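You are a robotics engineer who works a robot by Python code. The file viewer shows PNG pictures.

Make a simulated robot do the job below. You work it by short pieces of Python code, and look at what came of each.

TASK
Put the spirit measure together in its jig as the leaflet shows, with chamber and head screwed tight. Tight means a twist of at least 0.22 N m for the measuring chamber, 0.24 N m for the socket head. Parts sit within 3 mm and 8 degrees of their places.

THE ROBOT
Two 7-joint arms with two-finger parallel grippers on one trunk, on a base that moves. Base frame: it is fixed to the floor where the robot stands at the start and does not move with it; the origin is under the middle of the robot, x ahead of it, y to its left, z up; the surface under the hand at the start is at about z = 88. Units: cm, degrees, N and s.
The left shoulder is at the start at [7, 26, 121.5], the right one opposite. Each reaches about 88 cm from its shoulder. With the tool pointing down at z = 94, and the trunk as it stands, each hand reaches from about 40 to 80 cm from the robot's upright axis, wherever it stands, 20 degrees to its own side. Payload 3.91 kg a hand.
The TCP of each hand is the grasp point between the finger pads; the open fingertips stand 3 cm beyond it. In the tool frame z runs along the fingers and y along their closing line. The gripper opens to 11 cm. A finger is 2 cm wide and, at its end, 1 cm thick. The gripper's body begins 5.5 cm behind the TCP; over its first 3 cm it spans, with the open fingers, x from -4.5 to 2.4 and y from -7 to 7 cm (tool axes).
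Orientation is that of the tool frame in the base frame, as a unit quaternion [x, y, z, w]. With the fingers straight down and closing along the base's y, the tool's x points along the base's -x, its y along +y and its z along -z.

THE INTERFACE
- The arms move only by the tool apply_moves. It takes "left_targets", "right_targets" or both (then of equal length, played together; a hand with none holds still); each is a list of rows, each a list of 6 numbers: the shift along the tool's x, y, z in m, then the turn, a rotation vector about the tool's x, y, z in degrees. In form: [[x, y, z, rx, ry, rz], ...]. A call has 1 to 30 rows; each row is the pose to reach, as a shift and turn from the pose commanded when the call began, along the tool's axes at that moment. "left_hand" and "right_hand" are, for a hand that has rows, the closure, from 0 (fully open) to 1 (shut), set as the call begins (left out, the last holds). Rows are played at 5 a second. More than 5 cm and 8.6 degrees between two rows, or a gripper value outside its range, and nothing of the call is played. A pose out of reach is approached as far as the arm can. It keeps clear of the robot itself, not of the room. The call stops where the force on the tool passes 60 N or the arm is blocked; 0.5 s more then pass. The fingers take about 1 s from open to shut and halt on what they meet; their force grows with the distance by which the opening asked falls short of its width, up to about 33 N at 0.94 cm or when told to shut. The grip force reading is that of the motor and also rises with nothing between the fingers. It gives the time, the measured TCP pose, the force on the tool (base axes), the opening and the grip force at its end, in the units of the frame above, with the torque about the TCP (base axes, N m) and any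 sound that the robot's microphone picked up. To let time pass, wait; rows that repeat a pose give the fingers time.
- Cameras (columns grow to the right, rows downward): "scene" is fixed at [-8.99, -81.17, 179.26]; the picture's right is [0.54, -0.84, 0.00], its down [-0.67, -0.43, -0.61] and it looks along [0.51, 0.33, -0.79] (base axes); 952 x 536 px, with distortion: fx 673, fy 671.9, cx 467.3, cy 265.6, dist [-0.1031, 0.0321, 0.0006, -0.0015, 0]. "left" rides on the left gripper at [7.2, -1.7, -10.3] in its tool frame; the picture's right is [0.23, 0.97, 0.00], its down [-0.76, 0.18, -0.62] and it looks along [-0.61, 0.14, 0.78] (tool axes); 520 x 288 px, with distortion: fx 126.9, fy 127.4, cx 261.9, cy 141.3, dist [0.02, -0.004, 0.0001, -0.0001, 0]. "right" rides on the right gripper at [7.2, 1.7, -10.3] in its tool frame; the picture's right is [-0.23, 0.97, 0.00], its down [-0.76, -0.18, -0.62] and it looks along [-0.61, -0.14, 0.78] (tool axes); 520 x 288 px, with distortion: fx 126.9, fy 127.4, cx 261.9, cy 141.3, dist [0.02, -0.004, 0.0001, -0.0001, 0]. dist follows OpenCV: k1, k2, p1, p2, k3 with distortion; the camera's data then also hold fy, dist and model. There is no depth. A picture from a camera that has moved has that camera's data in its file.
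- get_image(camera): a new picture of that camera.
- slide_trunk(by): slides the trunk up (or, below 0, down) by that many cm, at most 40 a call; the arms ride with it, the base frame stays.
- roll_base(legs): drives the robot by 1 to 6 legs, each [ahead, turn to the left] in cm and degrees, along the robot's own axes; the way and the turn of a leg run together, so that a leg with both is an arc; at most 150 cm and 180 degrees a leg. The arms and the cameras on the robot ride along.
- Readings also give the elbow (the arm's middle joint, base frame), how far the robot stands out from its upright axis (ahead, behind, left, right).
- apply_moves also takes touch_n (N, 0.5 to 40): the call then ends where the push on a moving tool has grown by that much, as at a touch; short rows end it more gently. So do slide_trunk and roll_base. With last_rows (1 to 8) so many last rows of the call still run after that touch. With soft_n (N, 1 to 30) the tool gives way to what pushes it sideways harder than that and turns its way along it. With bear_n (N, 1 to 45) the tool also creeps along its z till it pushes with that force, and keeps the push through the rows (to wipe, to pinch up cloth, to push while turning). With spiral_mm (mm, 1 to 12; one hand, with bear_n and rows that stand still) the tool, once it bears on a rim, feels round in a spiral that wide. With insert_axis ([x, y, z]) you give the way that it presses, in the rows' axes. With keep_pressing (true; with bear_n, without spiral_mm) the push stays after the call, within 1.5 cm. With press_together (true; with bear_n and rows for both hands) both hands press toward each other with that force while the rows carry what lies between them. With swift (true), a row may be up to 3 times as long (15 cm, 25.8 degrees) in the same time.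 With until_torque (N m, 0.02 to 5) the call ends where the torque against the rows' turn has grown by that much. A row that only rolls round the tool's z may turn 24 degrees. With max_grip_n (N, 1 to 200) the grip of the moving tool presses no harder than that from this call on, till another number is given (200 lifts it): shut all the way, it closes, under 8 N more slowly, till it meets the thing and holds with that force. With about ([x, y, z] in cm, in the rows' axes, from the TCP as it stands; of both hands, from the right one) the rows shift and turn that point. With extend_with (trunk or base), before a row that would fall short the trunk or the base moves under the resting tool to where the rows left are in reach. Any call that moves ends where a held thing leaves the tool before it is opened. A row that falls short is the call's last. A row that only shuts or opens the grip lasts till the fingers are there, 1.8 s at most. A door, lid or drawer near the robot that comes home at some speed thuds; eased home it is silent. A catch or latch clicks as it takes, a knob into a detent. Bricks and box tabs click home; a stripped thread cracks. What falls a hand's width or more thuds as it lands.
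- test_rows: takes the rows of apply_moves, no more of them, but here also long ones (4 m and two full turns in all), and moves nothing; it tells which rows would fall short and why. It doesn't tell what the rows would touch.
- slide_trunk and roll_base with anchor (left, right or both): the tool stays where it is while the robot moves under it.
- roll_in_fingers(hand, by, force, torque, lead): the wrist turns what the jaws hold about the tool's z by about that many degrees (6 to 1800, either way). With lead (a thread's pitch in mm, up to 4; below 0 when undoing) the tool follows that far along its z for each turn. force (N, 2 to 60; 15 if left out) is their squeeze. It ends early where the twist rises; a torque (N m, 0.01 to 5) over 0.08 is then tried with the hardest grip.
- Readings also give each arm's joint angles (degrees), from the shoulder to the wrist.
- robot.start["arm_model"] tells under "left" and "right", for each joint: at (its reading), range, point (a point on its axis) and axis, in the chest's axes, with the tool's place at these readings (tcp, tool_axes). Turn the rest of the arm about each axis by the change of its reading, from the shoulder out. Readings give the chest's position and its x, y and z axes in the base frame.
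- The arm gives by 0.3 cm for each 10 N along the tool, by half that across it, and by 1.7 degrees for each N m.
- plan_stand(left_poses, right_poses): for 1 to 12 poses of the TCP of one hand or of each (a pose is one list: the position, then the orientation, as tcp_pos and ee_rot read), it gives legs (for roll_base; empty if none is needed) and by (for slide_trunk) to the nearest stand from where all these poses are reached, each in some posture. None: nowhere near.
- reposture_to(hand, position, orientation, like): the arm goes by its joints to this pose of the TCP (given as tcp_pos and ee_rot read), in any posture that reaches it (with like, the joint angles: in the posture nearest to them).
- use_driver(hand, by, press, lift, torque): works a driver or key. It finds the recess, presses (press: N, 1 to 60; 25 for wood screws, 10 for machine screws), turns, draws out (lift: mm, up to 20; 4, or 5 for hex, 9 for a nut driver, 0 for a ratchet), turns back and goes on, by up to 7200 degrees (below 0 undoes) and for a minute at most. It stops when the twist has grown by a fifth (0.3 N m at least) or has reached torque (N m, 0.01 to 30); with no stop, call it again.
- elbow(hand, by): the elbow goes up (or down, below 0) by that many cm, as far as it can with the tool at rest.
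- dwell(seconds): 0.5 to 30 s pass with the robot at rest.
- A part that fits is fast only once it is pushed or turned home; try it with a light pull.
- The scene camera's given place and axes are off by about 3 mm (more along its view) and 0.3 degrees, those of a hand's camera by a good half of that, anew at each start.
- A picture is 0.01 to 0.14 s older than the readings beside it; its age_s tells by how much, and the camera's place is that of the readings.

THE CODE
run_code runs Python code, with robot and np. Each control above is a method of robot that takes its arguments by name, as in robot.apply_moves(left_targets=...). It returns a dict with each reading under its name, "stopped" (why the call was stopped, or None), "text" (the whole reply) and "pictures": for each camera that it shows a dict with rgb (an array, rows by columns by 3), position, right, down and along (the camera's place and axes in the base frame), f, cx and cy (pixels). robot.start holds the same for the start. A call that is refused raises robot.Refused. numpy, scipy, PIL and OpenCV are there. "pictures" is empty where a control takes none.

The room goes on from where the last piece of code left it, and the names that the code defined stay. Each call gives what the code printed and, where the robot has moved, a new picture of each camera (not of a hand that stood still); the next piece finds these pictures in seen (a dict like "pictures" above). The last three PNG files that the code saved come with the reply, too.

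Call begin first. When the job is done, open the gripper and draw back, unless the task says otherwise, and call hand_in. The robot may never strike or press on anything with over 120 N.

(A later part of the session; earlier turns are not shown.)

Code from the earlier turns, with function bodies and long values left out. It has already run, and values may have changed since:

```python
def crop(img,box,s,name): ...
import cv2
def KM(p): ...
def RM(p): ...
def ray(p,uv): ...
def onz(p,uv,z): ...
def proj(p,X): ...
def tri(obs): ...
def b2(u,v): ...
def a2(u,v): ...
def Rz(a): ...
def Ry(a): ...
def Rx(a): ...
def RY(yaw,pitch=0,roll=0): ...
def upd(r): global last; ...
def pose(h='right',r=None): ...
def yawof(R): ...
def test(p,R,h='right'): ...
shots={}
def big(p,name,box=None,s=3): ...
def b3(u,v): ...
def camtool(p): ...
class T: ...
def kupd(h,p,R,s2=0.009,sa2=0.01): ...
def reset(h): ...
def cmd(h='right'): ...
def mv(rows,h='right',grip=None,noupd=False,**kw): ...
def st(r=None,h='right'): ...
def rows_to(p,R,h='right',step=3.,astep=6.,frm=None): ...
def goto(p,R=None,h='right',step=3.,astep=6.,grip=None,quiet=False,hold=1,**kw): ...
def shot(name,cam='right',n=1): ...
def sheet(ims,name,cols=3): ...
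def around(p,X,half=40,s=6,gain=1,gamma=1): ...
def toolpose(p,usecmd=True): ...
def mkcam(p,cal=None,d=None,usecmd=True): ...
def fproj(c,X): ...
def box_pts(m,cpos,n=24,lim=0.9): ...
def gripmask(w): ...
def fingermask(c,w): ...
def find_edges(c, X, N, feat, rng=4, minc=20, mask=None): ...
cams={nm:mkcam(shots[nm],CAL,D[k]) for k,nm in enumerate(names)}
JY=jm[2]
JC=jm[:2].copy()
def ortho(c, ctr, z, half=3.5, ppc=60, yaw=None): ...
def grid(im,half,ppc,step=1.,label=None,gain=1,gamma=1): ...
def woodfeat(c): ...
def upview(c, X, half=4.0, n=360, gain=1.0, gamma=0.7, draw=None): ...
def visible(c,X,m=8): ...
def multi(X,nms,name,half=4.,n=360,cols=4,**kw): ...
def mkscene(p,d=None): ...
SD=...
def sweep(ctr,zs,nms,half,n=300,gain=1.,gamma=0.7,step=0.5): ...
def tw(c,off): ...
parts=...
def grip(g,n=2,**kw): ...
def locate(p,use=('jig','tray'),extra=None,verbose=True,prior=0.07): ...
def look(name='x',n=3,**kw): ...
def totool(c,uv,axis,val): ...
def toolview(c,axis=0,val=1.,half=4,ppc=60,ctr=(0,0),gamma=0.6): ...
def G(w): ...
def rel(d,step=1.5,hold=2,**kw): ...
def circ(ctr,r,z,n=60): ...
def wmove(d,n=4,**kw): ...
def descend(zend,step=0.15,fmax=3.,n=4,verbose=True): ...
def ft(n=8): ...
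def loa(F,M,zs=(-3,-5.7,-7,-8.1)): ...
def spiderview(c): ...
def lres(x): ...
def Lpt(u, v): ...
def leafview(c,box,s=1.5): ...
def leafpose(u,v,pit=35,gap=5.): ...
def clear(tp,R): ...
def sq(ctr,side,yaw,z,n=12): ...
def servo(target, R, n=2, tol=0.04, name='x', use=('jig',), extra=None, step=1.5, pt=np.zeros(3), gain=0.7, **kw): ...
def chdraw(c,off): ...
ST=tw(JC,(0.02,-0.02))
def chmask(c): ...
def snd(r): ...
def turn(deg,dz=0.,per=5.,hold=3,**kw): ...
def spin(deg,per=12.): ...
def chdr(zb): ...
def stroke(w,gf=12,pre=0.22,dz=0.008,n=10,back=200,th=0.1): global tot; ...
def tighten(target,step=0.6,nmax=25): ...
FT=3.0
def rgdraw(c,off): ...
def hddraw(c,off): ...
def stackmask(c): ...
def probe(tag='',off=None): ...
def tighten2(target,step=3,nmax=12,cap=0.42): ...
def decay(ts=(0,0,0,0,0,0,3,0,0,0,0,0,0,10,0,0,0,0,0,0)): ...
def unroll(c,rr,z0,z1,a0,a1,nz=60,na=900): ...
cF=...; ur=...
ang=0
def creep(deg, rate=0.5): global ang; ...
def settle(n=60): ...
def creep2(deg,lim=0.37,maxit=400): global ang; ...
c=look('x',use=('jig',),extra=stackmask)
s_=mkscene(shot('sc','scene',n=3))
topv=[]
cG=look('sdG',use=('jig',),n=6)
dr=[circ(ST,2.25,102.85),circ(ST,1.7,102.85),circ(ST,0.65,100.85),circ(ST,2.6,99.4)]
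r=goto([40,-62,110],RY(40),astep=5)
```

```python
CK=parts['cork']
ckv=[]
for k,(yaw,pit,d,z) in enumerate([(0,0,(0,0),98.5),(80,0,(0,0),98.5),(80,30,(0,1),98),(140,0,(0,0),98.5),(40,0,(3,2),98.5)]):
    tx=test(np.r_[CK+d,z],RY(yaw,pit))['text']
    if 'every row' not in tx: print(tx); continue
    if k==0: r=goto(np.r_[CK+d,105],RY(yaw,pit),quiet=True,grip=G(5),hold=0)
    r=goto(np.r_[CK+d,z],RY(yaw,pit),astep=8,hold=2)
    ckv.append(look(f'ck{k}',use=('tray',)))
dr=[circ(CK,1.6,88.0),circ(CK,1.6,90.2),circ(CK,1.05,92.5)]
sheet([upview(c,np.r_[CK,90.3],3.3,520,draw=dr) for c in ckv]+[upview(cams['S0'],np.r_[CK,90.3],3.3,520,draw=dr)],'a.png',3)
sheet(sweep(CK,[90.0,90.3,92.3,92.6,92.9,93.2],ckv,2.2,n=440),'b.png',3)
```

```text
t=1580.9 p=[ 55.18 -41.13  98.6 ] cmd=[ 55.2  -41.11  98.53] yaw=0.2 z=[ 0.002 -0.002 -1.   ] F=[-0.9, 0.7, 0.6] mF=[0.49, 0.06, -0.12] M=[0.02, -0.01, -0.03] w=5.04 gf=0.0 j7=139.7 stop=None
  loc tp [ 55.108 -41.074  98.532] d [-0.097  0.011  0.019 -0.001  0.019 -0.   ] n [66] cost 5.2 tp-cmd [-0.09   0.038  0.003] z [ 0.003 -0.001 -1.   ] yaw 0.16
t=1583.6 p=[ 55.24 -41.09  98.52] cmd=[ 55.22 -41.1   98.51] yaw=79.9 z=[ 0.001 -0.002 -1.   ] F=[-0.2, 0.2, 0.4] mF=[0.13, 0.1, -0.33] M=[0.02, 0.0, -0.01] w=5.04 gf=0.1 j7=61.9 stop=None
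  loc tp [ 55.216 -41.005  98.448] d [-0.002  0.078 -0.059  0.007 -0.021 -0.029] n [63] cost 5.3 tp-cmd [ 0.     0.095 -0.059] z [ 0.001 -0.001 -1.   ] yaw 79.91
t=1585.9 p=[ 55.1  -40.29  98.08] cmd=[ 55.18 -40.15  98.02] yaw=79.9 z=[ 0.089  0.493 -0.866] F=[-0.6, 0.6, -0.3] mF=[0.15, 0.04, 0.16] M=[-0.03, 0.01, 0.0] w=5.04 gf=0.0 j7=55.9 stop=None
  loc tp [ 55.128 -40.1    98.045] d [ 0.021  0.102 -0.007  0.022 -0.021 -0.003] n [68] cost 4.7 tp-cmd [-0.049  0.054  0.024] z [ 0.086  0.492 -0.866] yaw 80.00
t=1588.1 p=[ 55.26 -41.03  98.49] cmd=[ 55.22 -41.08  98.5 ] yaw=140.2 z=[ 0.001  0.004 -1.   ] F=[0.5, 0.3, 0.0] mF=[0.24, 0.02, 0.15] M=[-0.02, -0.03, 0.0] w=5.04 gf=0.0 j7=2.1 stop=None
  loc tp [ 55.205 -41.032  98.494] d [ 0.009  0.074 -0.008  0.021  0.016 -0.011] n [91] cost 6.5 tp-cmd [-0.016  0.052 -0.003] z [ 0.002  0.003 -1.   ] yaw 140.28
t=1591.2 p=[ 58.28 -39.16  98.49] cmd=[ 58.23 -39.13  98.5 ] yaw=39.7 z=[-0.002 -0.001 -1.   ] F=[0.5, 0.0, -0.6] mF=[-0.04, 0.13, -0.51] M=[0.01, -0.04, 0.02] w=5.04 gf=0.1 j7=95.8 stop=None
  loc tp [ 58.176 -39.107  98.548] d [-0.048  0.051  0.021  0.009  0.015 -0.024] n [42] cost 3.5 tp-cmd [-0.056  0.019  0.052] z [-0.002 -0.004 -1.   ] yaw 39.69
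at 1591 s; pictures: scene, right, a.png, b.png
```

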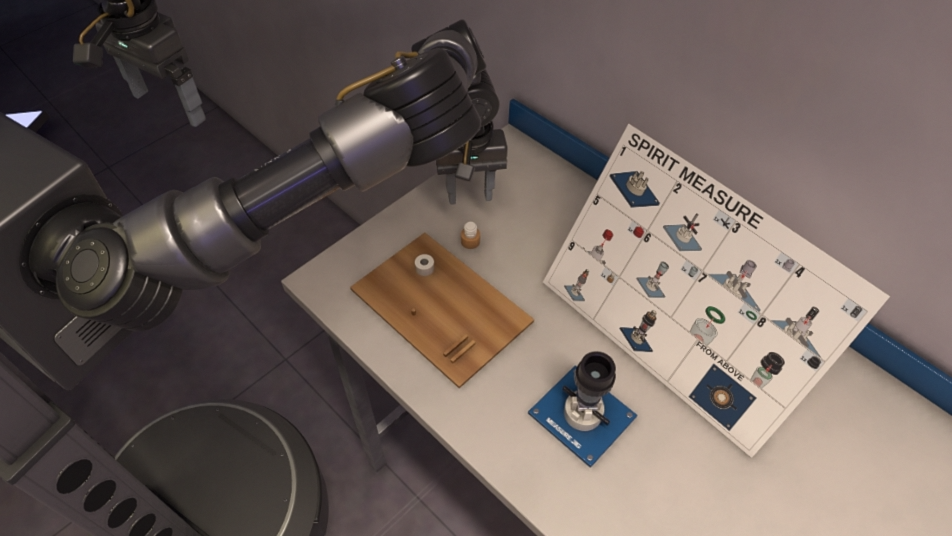

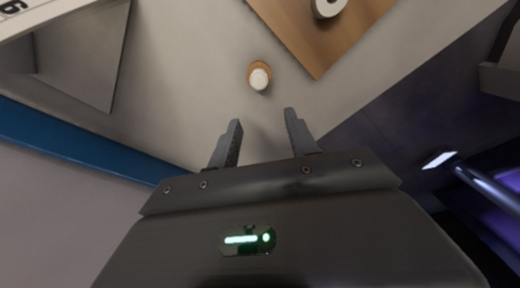

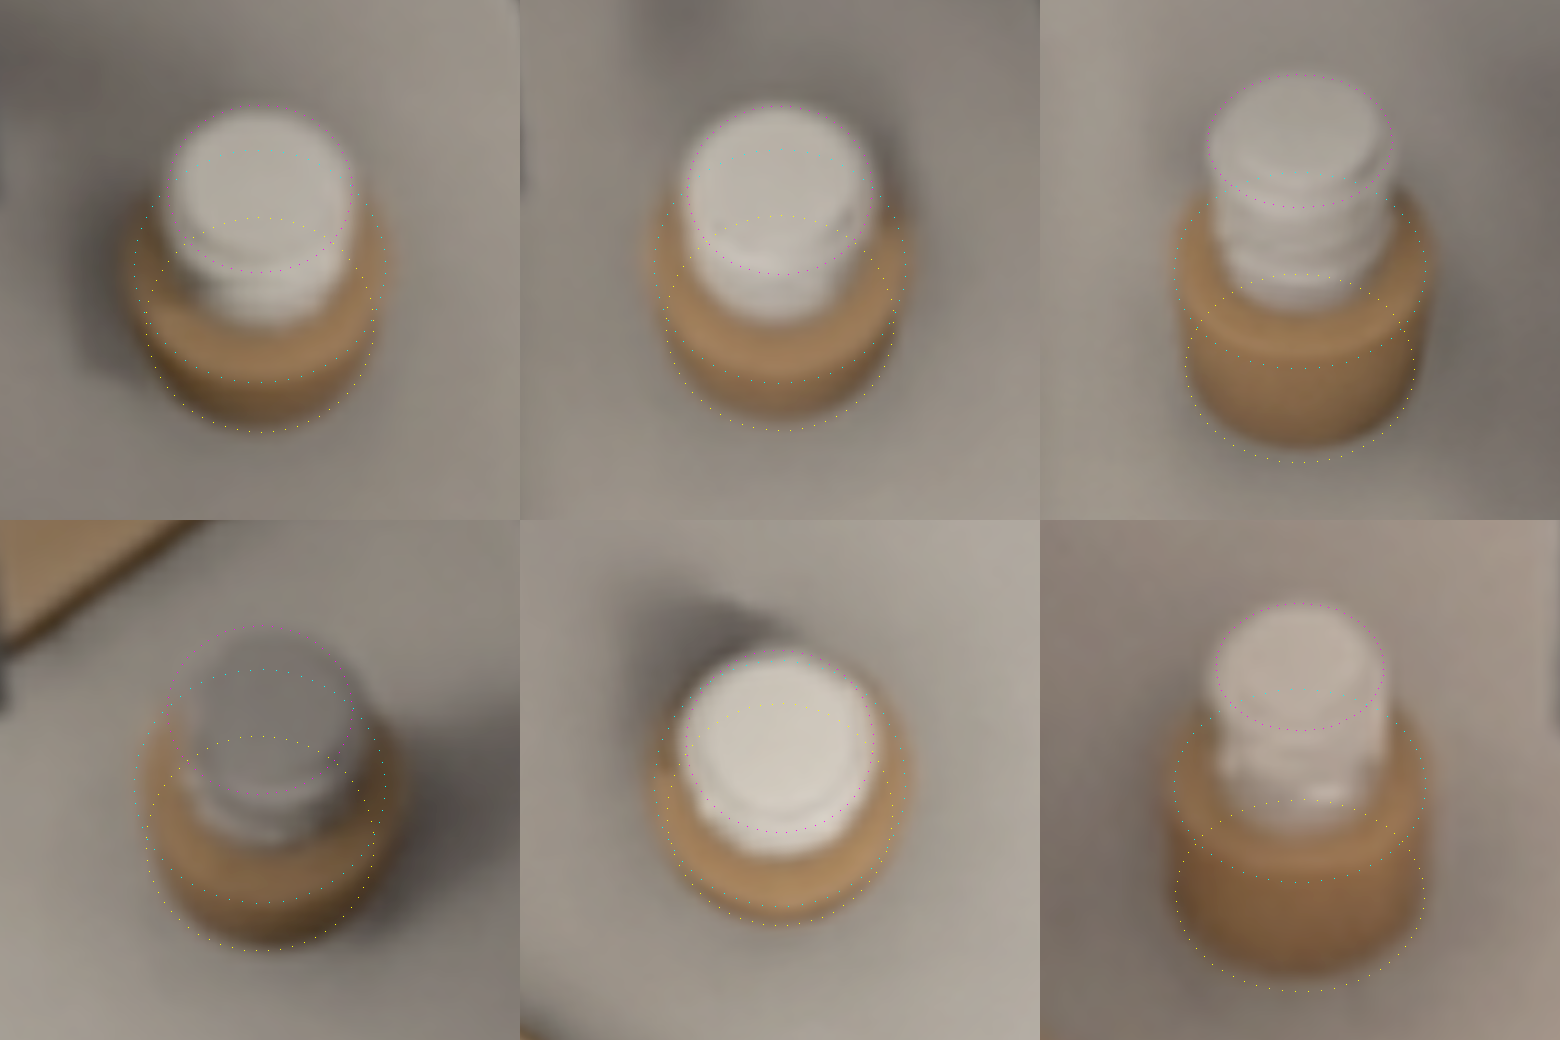

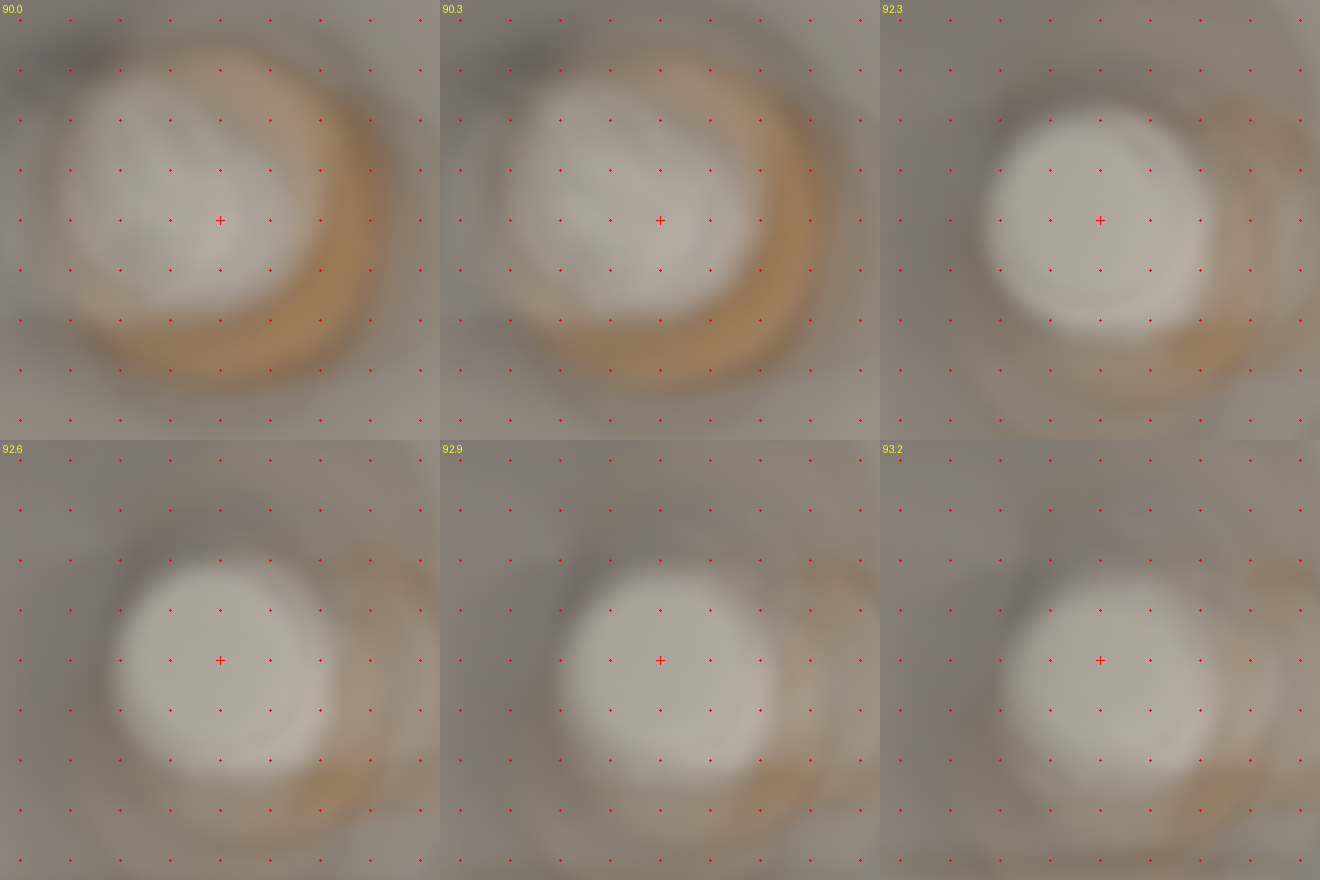

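```python
CK=tw(parts['cork'],(0.0,0.02)); Rg=RY(70); ptf=np.array([0,0.0,FT])
tgt=np.r_[CK,90.75]-Rg@ptf
r=goto(tgt+[0,0,4],Rg,astep=7,grip=G(3.8),hold=2,quiet=True)
c=servo(np.r_[CK,93.3],Rg,n=1,name='k0',use=('tray',),pt=ptf)
r=goto(cmd()[0]+[0,0,93.75-c['tp'][2]],step=1,touch_n=3,hold=2,noupd=True)
c=servo(np.r_[CK,90.75],Rg,n=2,name='k1',use=('tray',),pt=ptf)
r=grip(1.0,8,max_grip_n=28,noupd=True); st()
c=look('k2',use=('tray',))
offK=c['tR'].T@(np.r_[CK,88.15]-c['tp']); print('in tool',offK)
def ckdraw(c,off): return [c['tp']+circ(off[:2],rr,off[2]-dz)@c['tR'].T for rr,dz in [(1.65,0),(1.67,2.05),(1.08,4.4)]]
ims=[upview(c,np.r_[CK,90.3],3.3,600,draw=ckdraw(c,offK))]
r=rel([0,0,1.5],step=0.5,quiet=True)
r=goto([50,-46,111],step=2.5,quiet=True,hold=0)
Rp=RY(70); ST=tw(JC,(0.01,-0.01))
tgt=np.r_[ST,103.4]-Rp@offK
r=goto(tgt+[0,0,2.5],Rp,step=2)
r=goto(tgt,Rp,step=0.8,hold=2,touch_n=3)
def stackmask(c):
    m=np.zeros((288,520),np.uint8)
    uv=fproj(c,np.vstack([circ(ST,2.4,107),circ(ST,2.9,102.9),circ(ST,3.0,99),circ(ST,1.7,94.5)])); cv2.fillConvexPoly(m,cv2.convexHull(uv.astype(np.int32)),1)
    return m
c=servo(np.r_[ST,103.4],Rp,n=3,name='k3',pt=offK,extra=stackmask,tol=0.03)
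s_=mkscene(shot('sc','scene',n=3))
dr=ckdraw(c,offK)+[circ(ST,2.25,102.85)]
sheet(ims+[upview(c,np.r_[ST,104.5],3.6,600,draw=dr,gamma=0.6),upview(s_,np.r_[ST,104],4.5,600,draw=dr)],'a.png',3)
```

```text
servo err [ 0.08  -0.061 -1.38 ] [ 0.166 -0.079 -0.19 ] tp [ 55.133 -41.016  97.679]
  servo err [ 0.023 -0.09  -0.011] [ 0.057 -0.052 -0.037] tp [ 55.189 -40.993  96.311]
t=1595.2 p=[ 55.05 -40.98  93.89] cmd=[ 55.26 -41.16  93.82] yaw=70.0 z=[-0.003 -0.002 -1.   ] F=[-0.3, -0.3, 0.4] mF=[0.34, -0.13, -0.2] M=[0.03, -0.01, -0.03] w=3.83 gf=0.1 j7=68.2 stop=None
  servo err [ 0.096 -0.157 -0.008] [ 0.162 -0.048 -0.006] tp [ 55.115 -40.921  93.758]
  servo err [-0.013 -0.019  0.022] [ 0.114 -0.062 -0.073] tp [ 55.225 -41.06   93.728]
t=1598.5 p=[ 55.1  -41.19  93.77] cmd=[ 55.32 -41.27  93.81] yaw=70.0 z=[-0.002 -0.001 -1.   ] F=[0.5, 0.1, 1.1] mF=[-0.16, 0.18, 0.23] M=[0.01, -0.02, -0.01] w=1.89 gf=26.7 j7=67.8 stop=None
  loc tp [ 55.242 -41.055  93.765] d [ 0.     0.172 -0.064  0.002 -0.035 -0.042] n [71] cost 7.4 tp-cmd [-0.082  0.214 -0.045] z [-0.001 -0.001 -1.   ] yaw 70.09
in tool [0.031 0.018 5.615]
t=1605.4 p=[ 36.16 -72.52 111.63] cmd=[ 36.17 -72.61 111.56] yaw=70.0 z=[-0.003 -0.002 -1.   ] F=[-0.3, -0.5, -0.8] mF=None M=[0.04, 0.0, 0.0] w=1.89 gf=25.8 j7=14.1 stop=None
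t=1606.9 p=[ 36.05 -72.62 108.87] cmd=[ 36.14 -72.66 108.97] yaw=70.0 z=[-0.002 -0.001 -1.   ] F=[0.2, -0.8, 0.5] mF=[0.13, 0.17, -0.03] M=[0.01, 0.01, 0.02] w=1.89 gf=26.5 j7=15.8 stop=None
  servo err [ 0.137 -0.032  0.113] [ 0.131 -0.141 -0.081] tp [ 36.052 -72.638 108.902]
  servo err [ 0.019 -0.008 -0.012] [ 0.033 -0.089 -0.139] tp [ 36.165 -72.672 109.027]
at 1608 s; pictures: scene, right, a.png
```

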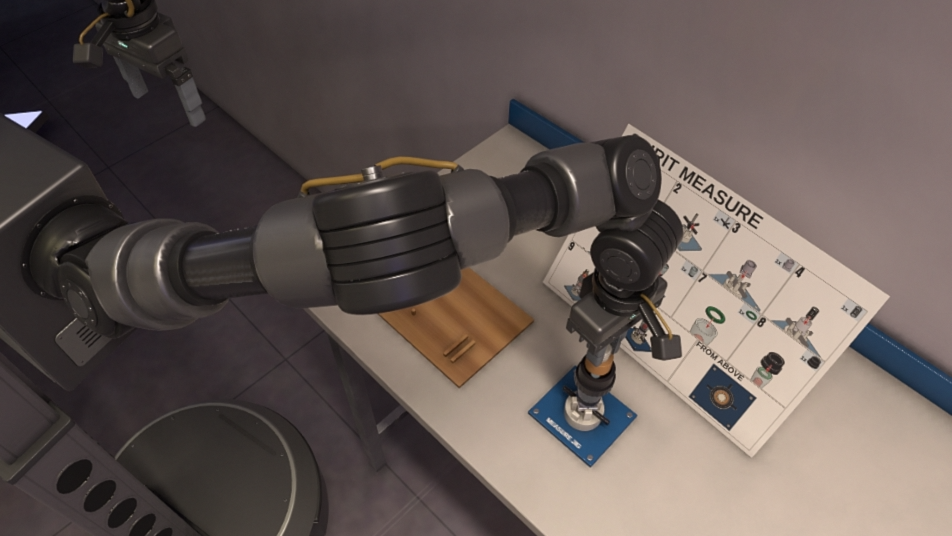

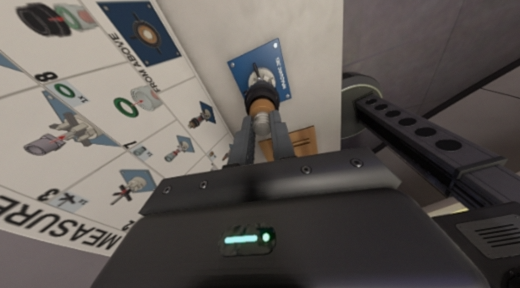

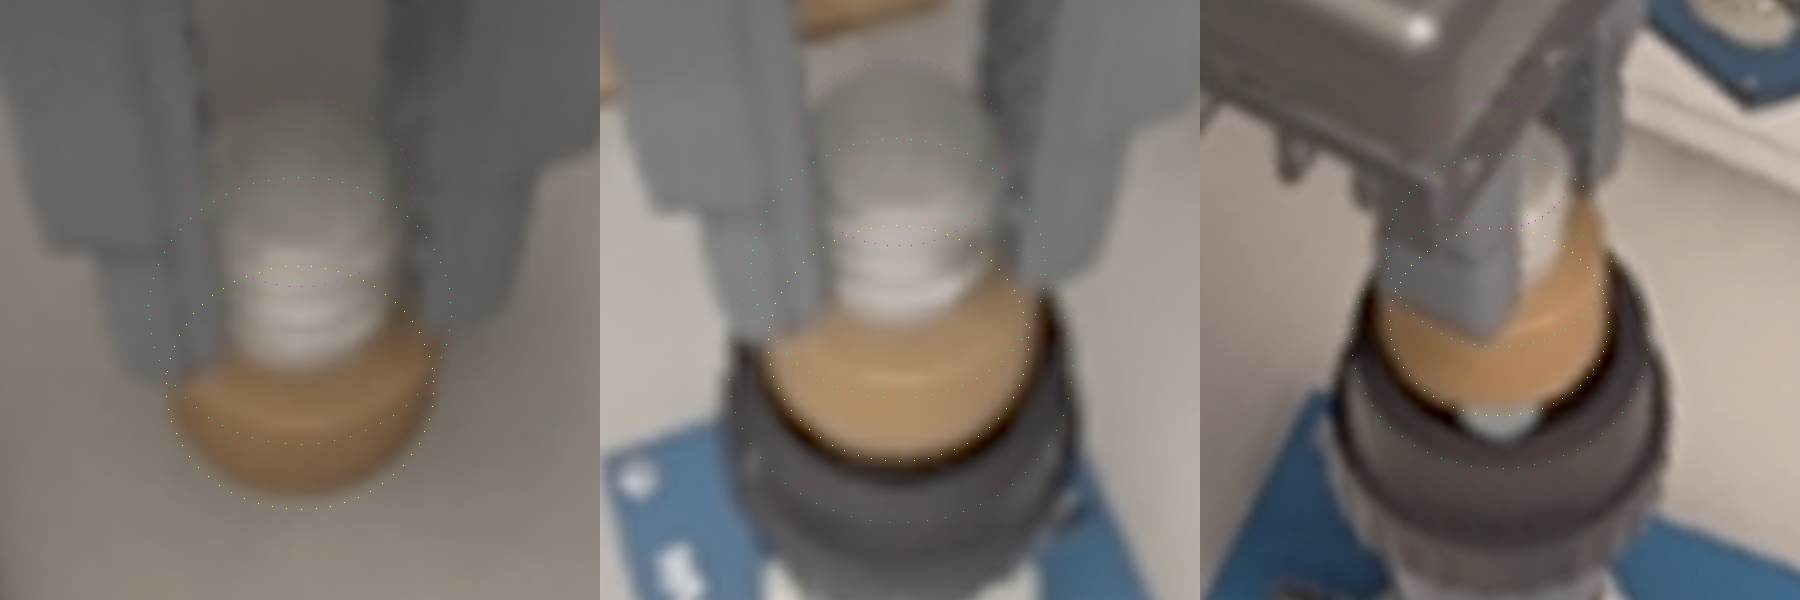

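```python
print(pose()); print(cmd())
import inspect
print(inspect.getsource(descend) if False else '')
r=descend(106.0,step=0.1,fmax=3.5)
print(pose())
```

```text
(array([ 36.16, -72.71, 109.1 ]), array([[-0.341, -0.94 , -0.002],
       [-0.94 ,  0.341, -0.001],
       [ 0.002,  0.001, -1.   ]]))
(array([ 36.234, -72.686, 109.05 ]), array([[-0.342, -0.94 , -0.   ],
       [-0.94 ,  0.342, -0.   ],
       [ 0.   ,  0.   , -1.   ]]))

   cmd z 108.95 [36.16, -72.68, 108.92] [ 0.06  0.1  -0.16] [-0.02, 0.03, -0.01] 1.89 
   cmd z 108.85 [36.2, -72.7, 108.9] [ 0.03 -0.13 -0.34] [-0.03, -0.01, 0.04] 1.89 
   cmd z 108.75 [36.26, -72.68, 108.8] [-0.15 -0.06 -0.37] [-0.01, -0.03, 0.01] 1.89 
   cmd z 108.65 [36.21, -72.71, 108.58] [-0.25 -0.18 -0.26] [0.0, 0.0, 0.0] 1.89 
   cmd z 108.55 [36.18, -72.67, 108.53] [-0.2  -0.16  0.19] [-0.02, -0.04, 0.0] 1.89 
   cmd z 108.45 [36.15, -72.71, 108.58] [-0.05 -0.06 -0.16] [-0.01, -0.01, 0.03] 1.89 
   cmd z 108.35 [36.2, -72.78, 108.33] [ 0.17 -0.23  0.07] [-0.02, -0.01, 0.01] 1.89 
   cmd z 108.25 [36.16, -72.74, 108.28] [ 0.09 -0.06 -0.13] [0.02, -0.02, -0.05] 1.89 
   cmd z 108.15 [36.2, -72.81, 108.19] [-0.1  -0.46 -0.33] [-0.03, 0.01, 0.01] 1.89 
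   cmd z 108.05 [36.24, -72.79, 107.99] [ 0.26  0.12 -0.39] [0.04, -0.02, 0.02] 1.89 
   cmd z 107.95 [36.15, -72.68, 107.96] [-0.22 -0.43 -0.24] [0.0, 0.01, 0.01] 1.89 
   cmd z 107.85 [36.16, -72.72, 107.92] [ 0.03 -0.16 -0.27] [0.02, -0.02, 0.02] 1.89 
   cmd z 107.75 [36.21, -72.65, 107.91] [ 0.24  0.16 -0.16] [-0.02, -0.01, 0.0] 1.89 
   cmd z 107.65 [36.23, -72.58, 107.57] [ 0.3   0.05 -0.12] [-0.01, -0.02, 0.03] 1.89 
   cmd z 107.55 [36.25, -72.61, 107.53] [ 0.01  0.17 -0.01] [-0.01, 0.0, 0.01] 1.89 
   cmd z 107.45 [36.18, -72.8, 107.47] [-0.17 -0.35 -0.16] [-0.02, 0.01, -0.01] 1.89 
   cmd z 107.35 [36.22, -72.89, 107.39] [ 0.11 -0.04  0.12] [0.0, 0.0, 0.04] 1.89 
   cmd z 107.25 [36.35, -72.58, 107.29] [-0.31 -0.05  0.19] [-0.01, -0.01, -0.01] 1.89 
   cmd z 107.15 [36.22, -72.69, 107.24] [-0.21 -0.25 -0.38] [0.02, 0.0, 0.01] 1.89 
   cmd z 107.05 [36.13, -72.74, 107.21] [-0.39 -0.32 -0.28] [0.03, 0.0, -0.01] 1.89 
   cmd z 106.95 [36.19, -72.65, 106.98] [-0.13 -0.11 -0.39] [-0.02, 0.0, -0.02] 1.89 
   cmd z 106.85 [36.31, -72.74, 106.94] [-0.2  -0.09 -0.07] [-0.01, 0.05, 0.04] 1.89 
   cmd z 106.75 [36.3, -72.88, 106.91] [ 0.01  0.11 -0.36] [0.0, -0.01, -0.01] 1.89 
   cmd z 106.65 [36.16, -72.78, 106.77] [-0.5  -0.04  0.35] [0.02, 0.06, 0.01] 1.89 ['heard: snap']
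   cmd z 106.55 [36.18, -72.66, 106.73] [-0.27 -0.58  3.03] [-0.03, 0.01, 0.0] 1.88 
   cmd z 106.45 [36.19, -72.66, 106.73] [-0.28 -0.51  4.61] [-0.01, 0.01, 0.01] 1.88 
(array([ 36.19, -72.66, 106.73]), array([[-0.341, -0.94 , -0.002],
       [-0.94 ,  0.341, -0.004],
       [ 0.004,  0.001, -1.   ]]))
at 1631 s; pictures: scene, right
```

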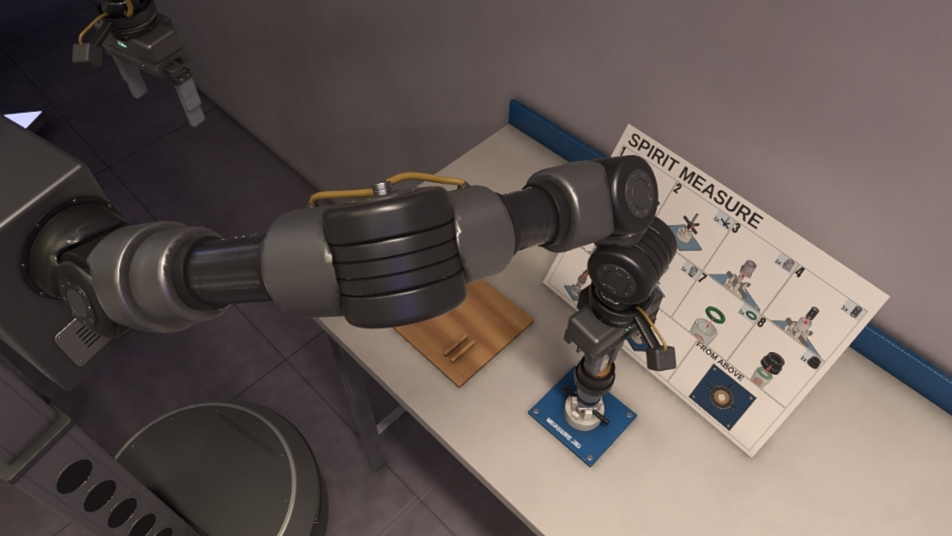

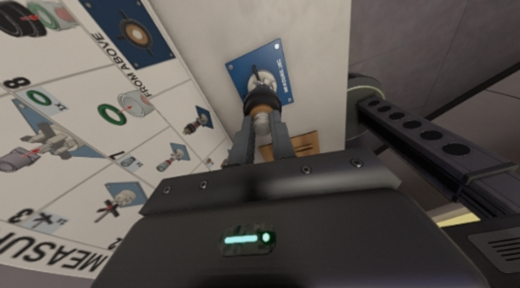

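```python
r=descend(105.8,step=0.1,fmax=12)
print(ft(6)); print(pose())
```

```text
cmd z 106.35 [36.19, -72.64, 106.72] [-0.34 -0.63  6.19] [-0.04, 0.05, 0.0] 1.88 
!! off by [-0.074  0.096  0.49 ]
   cmd z 106.25 [36.16, -72.59, 106.74] [-0.49 -0.63  8.48] [-0.04, 0.1, 0.03] 1.88 
!! off by [-0.034  0.086  0.59 ]
   cmd z 106.15 [36.2, -72.6, 106.74] [-1.22 -0.22  9.62] [0.03, 0.09, -0.02] 1.88 
!! off by [-0.044  0.136  0.69 ]
   cmd z 106.05 [36.19, -72.55, 106.74] [-1.09 -0.57 11.29] [0.05, 0.08, -0.04] 1.88 
!! off by [-0.064  0.116  0.78 ]
   cmd z 105.95 [36.17, -72.57, 106.73] [-0.41  0.26 13.59] [0.05, 0.09, 0.03] 1.88 
(array([-0.77 ,  0.14 , 13.275]), array([ 0.045,  0.067, -0.012]), array([0.017, 0.02 , 0.022]))
(array([ 36.18, -72.58, 106.73]), array([[-0.341, -0.94 ,  0.002],
       [-0.94 ,  0.341, -0.003],
       [ 0.002, -0.003, -1.   ]]))
at 1639 s; pictures: scene
```

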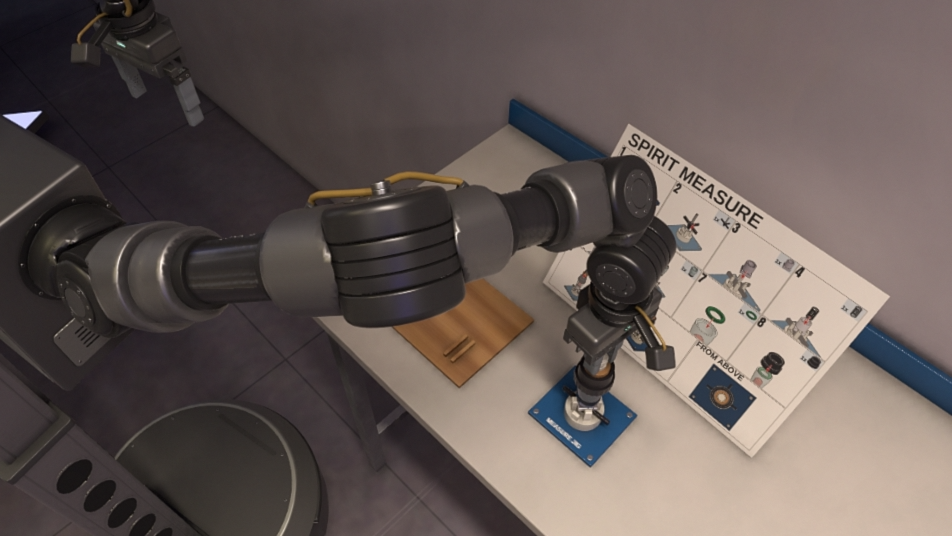

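```python
for i in range(7):
    wmove([0,0,0.1])
F,M,s=ft(6); print(cmd()[0],pose()[0],F,M)
c0=look('k0',use=('jig',),extra=stackmask)
for i in range(4):
    r=wmove([0,0,0.1])
    F,M,s=ft(8); print(cmd()[0],pose()[0],F,M)
```

```text
!! off by [-0.054  0.086  0.68 ]
!! off by [-0.084  0.106  0.59 ]
!! off by [-0.114  0.096  0.49 ]
[ 36.234 -72.686 106.65 ] [ 36.17 -72.73 106.78] [ 0.053 -0.005  0.843] [ 0.033 -0.028 -0.   ]
  loc tp [ 36.224 -72.698 106.688] d [ 0.028 -0.01  -0.031  0.002 -0.007 -0.005] n [111] cost 12.0 tp-cmd [-0.009 -0.012  0.038] z [-0.003 -0.002 -1.   ] yaw 70.08
[ 36.234 -72.686 106.75 ] [ 36.14 -72.74 106.82] [ 0.028 -0.005 -0.883] [-0.  0.  0.]
[ 36.234 -72.686 106.85 ] [ 36.15 -72.74 106.85] [ 0.     0.139 -0.954] [ 0.006 -0.014 -0.015]
[ 36.234 -72.686 106.95 ] [ 36.24 -72.78 107.03] [-0.151  0.238 -1.069] [0.028 0.006 0.002]
[ 36.234 -72.686 107.05 ] [ 36.31 -72.72 107.  ] [-0.169 -0.077 -0.999] [-0.008  0.024 -0.004]
at 1668 s; pictures: scene, right
```

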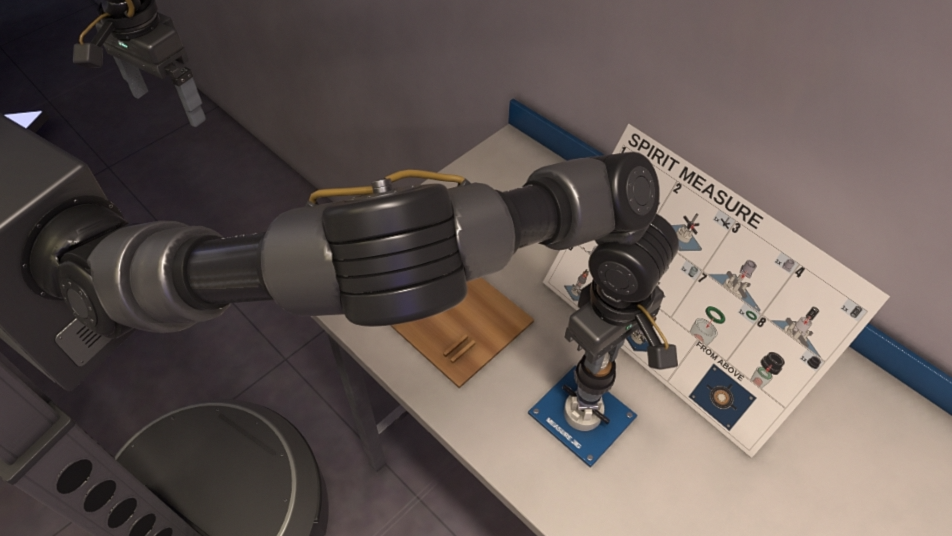

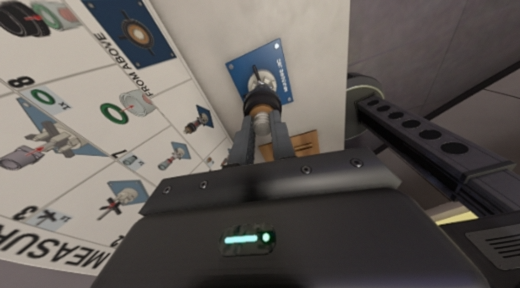

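```python
r=descend(106.3,step=0.1,fmax=5)
while cmd()[0][2]<106.6:
    wmove([0,0,0.1])
print(ft(6),pose()[0])
r=grip(G(3.8),7,noupd=True)
print(r['text'][:600])
print(ft(4))
```

```text
cmd z 106.95 [36.09, -72.64, 106.85] [-0.19 -0.04 -1.07] [0.01, -0.04, 0.02] 1.89 
   cmd z 106.85 [36.31, -72.81, 106.9] [-0.41  0.39 -0.99] [0.03, 0.03, 0.0] 1.89 
   cmd z 106.75 [36.29, -72.76, 106.85] [-0.4  -0.05 -0.42] [-0.03, 0.11, 0.04] 1.89 
   cmd z 106.65 [36.3, -72.76, 106.85] [-0.48 -0.33  0.44] [0.01, 0.11, 0.03] 1.89 
   cmd z 106.55 [36.3, -72.71, 106.68] [-1.1  -0.25  2.66] [-0.02, 0.07, 0.01] 1.88 
   cmd z 106.45 [36.29, -72.69, 106.68] [-0.78 -0.31  4.5 ] [-0.02, 0.11, -0.05] 1.88 
   cmd z 106.35 [36.29, -72.67, 106.68] [-1.06 -0.35  6.23] [-0.03, 0.09, 0.02] 1.88 
(array([-0.502, -0.277,  2.897]), array([ 0.007,  0.045, -0.005]), array([0.014, 0.017, 0.017])) [ 36.29 -72.67 106.68]
clock: 1681.7
left_tcp_pos: [31.09, -6.37, 123.06]
left_ee_rot: [0.0, 1.0, 0.0, -0.001]
left_ft_force: [0.0, -0.9, 0.4]
left_mean force: [-0.21, -0.26, -0.19]
left_moment: [0.02, -0.02, 0.0]
left_grip_width: 11.01
left_grip_force: 0.0
left_joint angles: [138.1, -5.7, -83.1, 104.5, -75.0, 46.0, -150.3]
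left_elbow: [31.59, 19.19, 149.41]
right_tcp_pos: [36.22, -72.71, 106.64]
right_ee_rot: [-0.574, 0.819, 0.0, 0.001]
right_ft_force: [-0.6, 0.1, 0.6]
right_mean force: [-0.05, 0.01, 0.46]
right_moment: [-0.02, 0.02, 0.01]
right_grip_width: 3.78
right_grip_force: 0.2
right_joint angles: [-18.2, 120
(array([0.085, 0.03 , 0.103]), array([0.01 , 0.005, 0.015]), array([0.007, 0.018, 0.032]))
at 1684 s; pictures: scene, right
```

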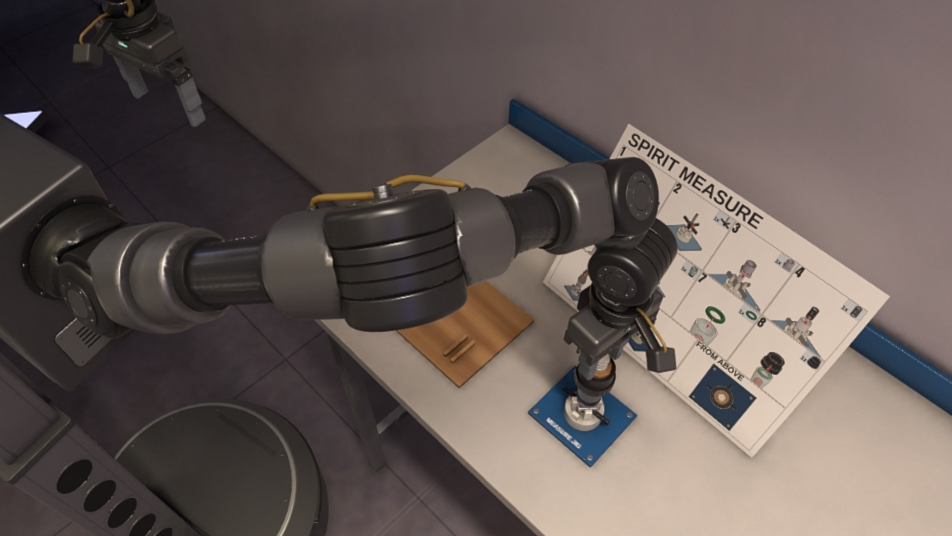

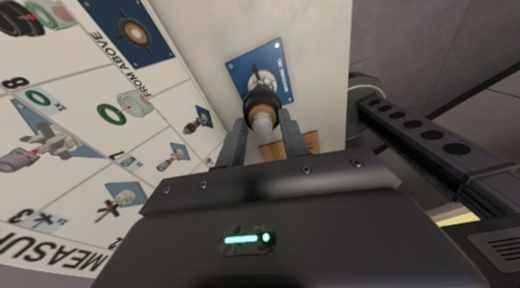

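```python
r=rel([0,0,7.0],step=1.0)
print(pose())
r=grip(0.0,5,noupd=True)
c1=look('k1',use=('jig',),extra=stackmask)
from PIL import Image
def crop(c,X,half,n=600):
    return upview(c,X,half,n)
im=upview(c1,np.array([JC[0],JC[1],99.0]),9,700)
Image.fromarray(np.asarray(im)).save('a.png')
s=robot.get_image(camera='scene')
rgb=s['pictures']['scene']['rgb'] if 'pictures' in s else s['rgb']
Image.fromarray(rgb[320:470,515:665]).resize((900,900),Image.LANCZOS).save('b.png')
```

```text
t=1685.6 p=[ 36.17 -72.76 113.61] cmd=[ 36.23 -72.69 113.65] yaw=70.0 z=[ 0.004  0.001 -1.   ] F=[0.0, 0.0, 0.2] mF=[0.22, 0.21, 0.42] M=[-0.02, 0.02, 0.01] w=3.78 gf=0.1 j7=12.2 stop=None
(array([ 36.17, -72.76, 113.61]), array([[-0.341, -0.94 ,  0.004],
       [-0.94 ,  0.341,  0.001],
       [-0.002, -0.004, -1.   ]]))
  loc tp [ 36.123 -72.709 113.548] d [-0.004  0.013 -0.061  0.009  0.003 -0.018] n [61] cost 6.8 tp-cmd [-0.111 -0.023 -0.102] z [ 0.004  0.002 -1.   ] yaw 70.07
at 1687 s; pictures: scene, right, a.png, b.png
```

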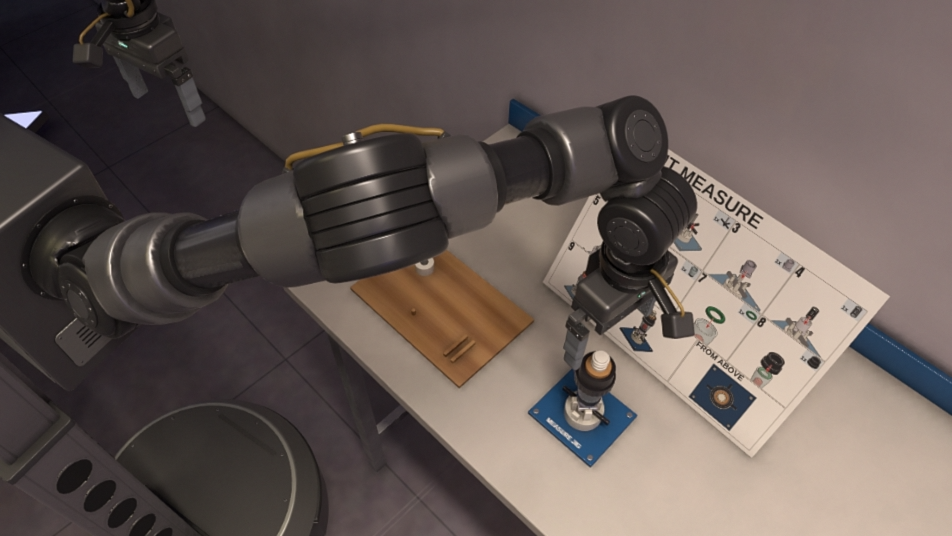

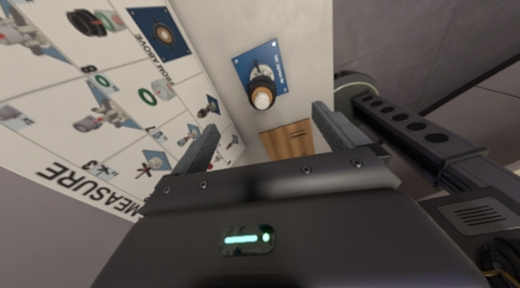

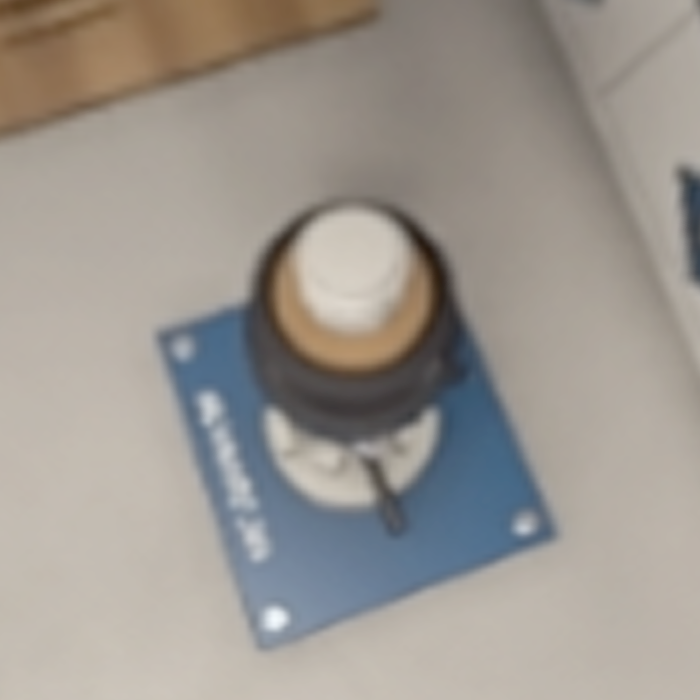

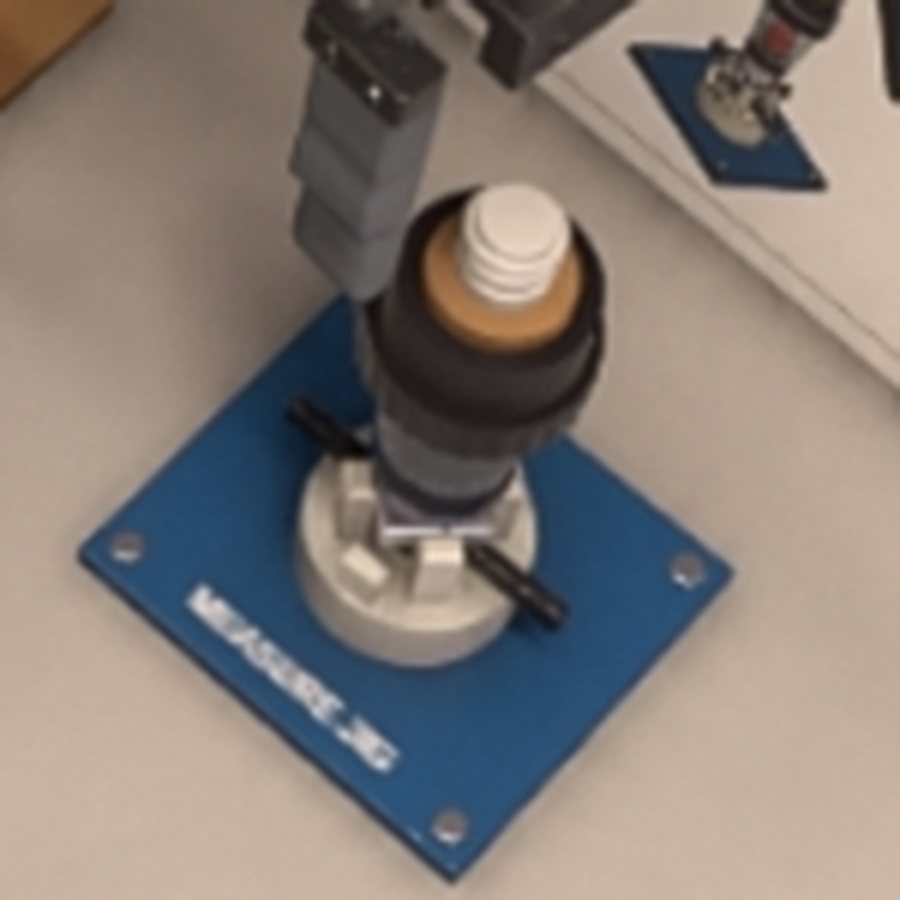

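```python
r=rel([0,0,4.0],step=1.5)
print(test(np.array([40,-55,119.]),RY(20)))
r=goto(np.array([40,-55,119.]),RY(20),step=2.0,astep=6)
sA_=shot('fin_scene','scene',4)
print(type(sA_), SD)
scf=mkscene(shots['fin_scene'] if 'fin_scene' in shots else sA_)
ims=[]
for z in (92.0,92.4,92.8):
    o=ortho(scf,JC,z,half=7,ppc=40,yaw=JY)
    ims.append(grid(o,7,40,step=1.0,label='z=%.1f'%z))
sheet(ims,'a.png',3)
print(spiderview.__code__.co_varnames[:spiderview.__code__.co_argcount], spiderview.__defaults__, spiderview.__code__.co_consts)
```

```text
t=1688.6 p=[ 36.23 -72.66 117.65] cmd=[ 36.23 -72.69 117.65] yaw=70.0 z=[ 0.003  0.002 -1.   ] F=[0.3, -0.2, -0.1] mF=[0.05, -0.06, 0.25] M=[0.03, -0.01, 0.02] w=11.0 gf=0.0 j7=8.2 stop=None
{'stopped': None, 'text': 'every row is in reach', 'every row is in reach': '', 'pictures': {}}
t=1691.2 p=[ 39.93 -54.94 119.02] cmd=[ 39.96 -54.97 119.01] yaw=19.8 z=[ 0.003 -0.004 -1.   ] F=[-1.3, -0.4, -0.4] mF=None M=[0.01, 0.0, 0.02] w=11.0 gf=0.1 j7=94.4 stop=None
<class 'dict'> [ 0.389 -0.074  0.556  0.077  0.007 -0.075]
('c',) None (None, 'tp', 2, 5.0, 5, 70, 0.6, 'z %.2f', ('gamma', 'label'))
at 1691 s; pictures: scene, right, a.png
```

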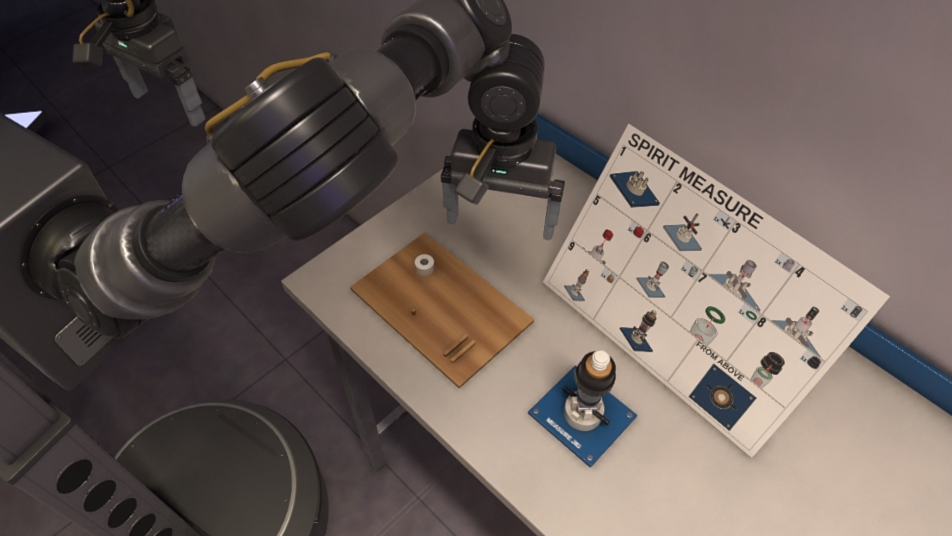

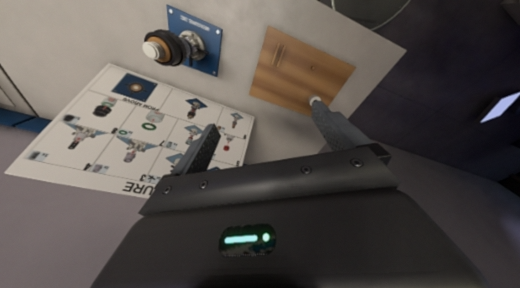

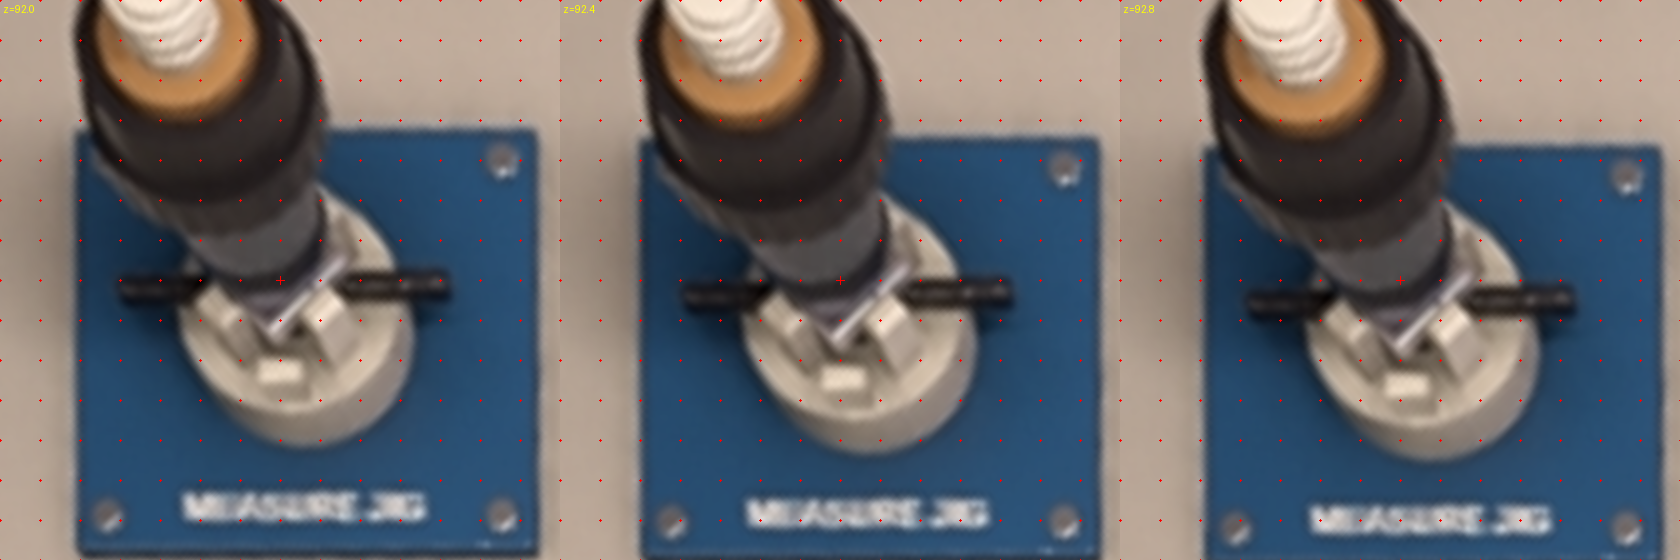

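```python
rgb=np.asarray(shots['fin_scene']['rgb']).astype(np.uint8)
Image.fromarray(rgb[110:470,525:900]).resize((1500,1440),Image.LANCZOS).save('a.png')
Image.fromarray(rgb[220:400,340:545]).resize((1025,900),Image.LANCZOS).save('b.png')
r=robot.dwell(seconds=3)
print(r['text'])
```

```text
clock: 1694.2
left_tcp_pos: [31.09, -6.36, 123.06]
left_ee_rot: [0.0, 1.0, 0.0, -0.001]
left_ft_force: [-0.6, 0.0, -0.5]
left_mean force: [-0.22, -0.03, 0.0]
left_moment: [0.01, 0.0, 0.02]
left_grip_width: 11.01
left_grip_force: 0.1
left_joint angles: [138.0, -5.7, -83.1, 104.6, -75.0, 45.9, -150.3]
left_elbow: [31.59, 19.19, 149.41]
right_tcp_pos: [39.94, -54.93, 119.01]
right_ee_rot: [-0.173, 0.985, -0.002, 0.001]
right_ft_force: [-0.5, 0.0, -0.6]
right_mean force: [0.07, 0.09, 0.05]
right_moment: [-0.01, 0.0, -0.03]
right_grip_width: 11.0
right_grip_force: 0.0
right_joint angles: [-10.2, 134.8, 5.3, 100.7, -71.5, 41.0, 94.3]
right_elbow: [14.93, -52.69, 147.1]
trunk travel left (down, up): [-72.4, 21.6]
robot x, y, heading: [0.22, -0.66, 0.2]
stands out: [45.0, 28.4, 32.3, 62.0]
chest position: [0.1, -0.03, 121.42]
chest axes: [[1.0, 0.0, -0.0001], [0.0, 1.0, 0.0003], [0.0001, -0.0003, 1.0]]
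at 1694 s; pictures: scene, a.png, b.png
```

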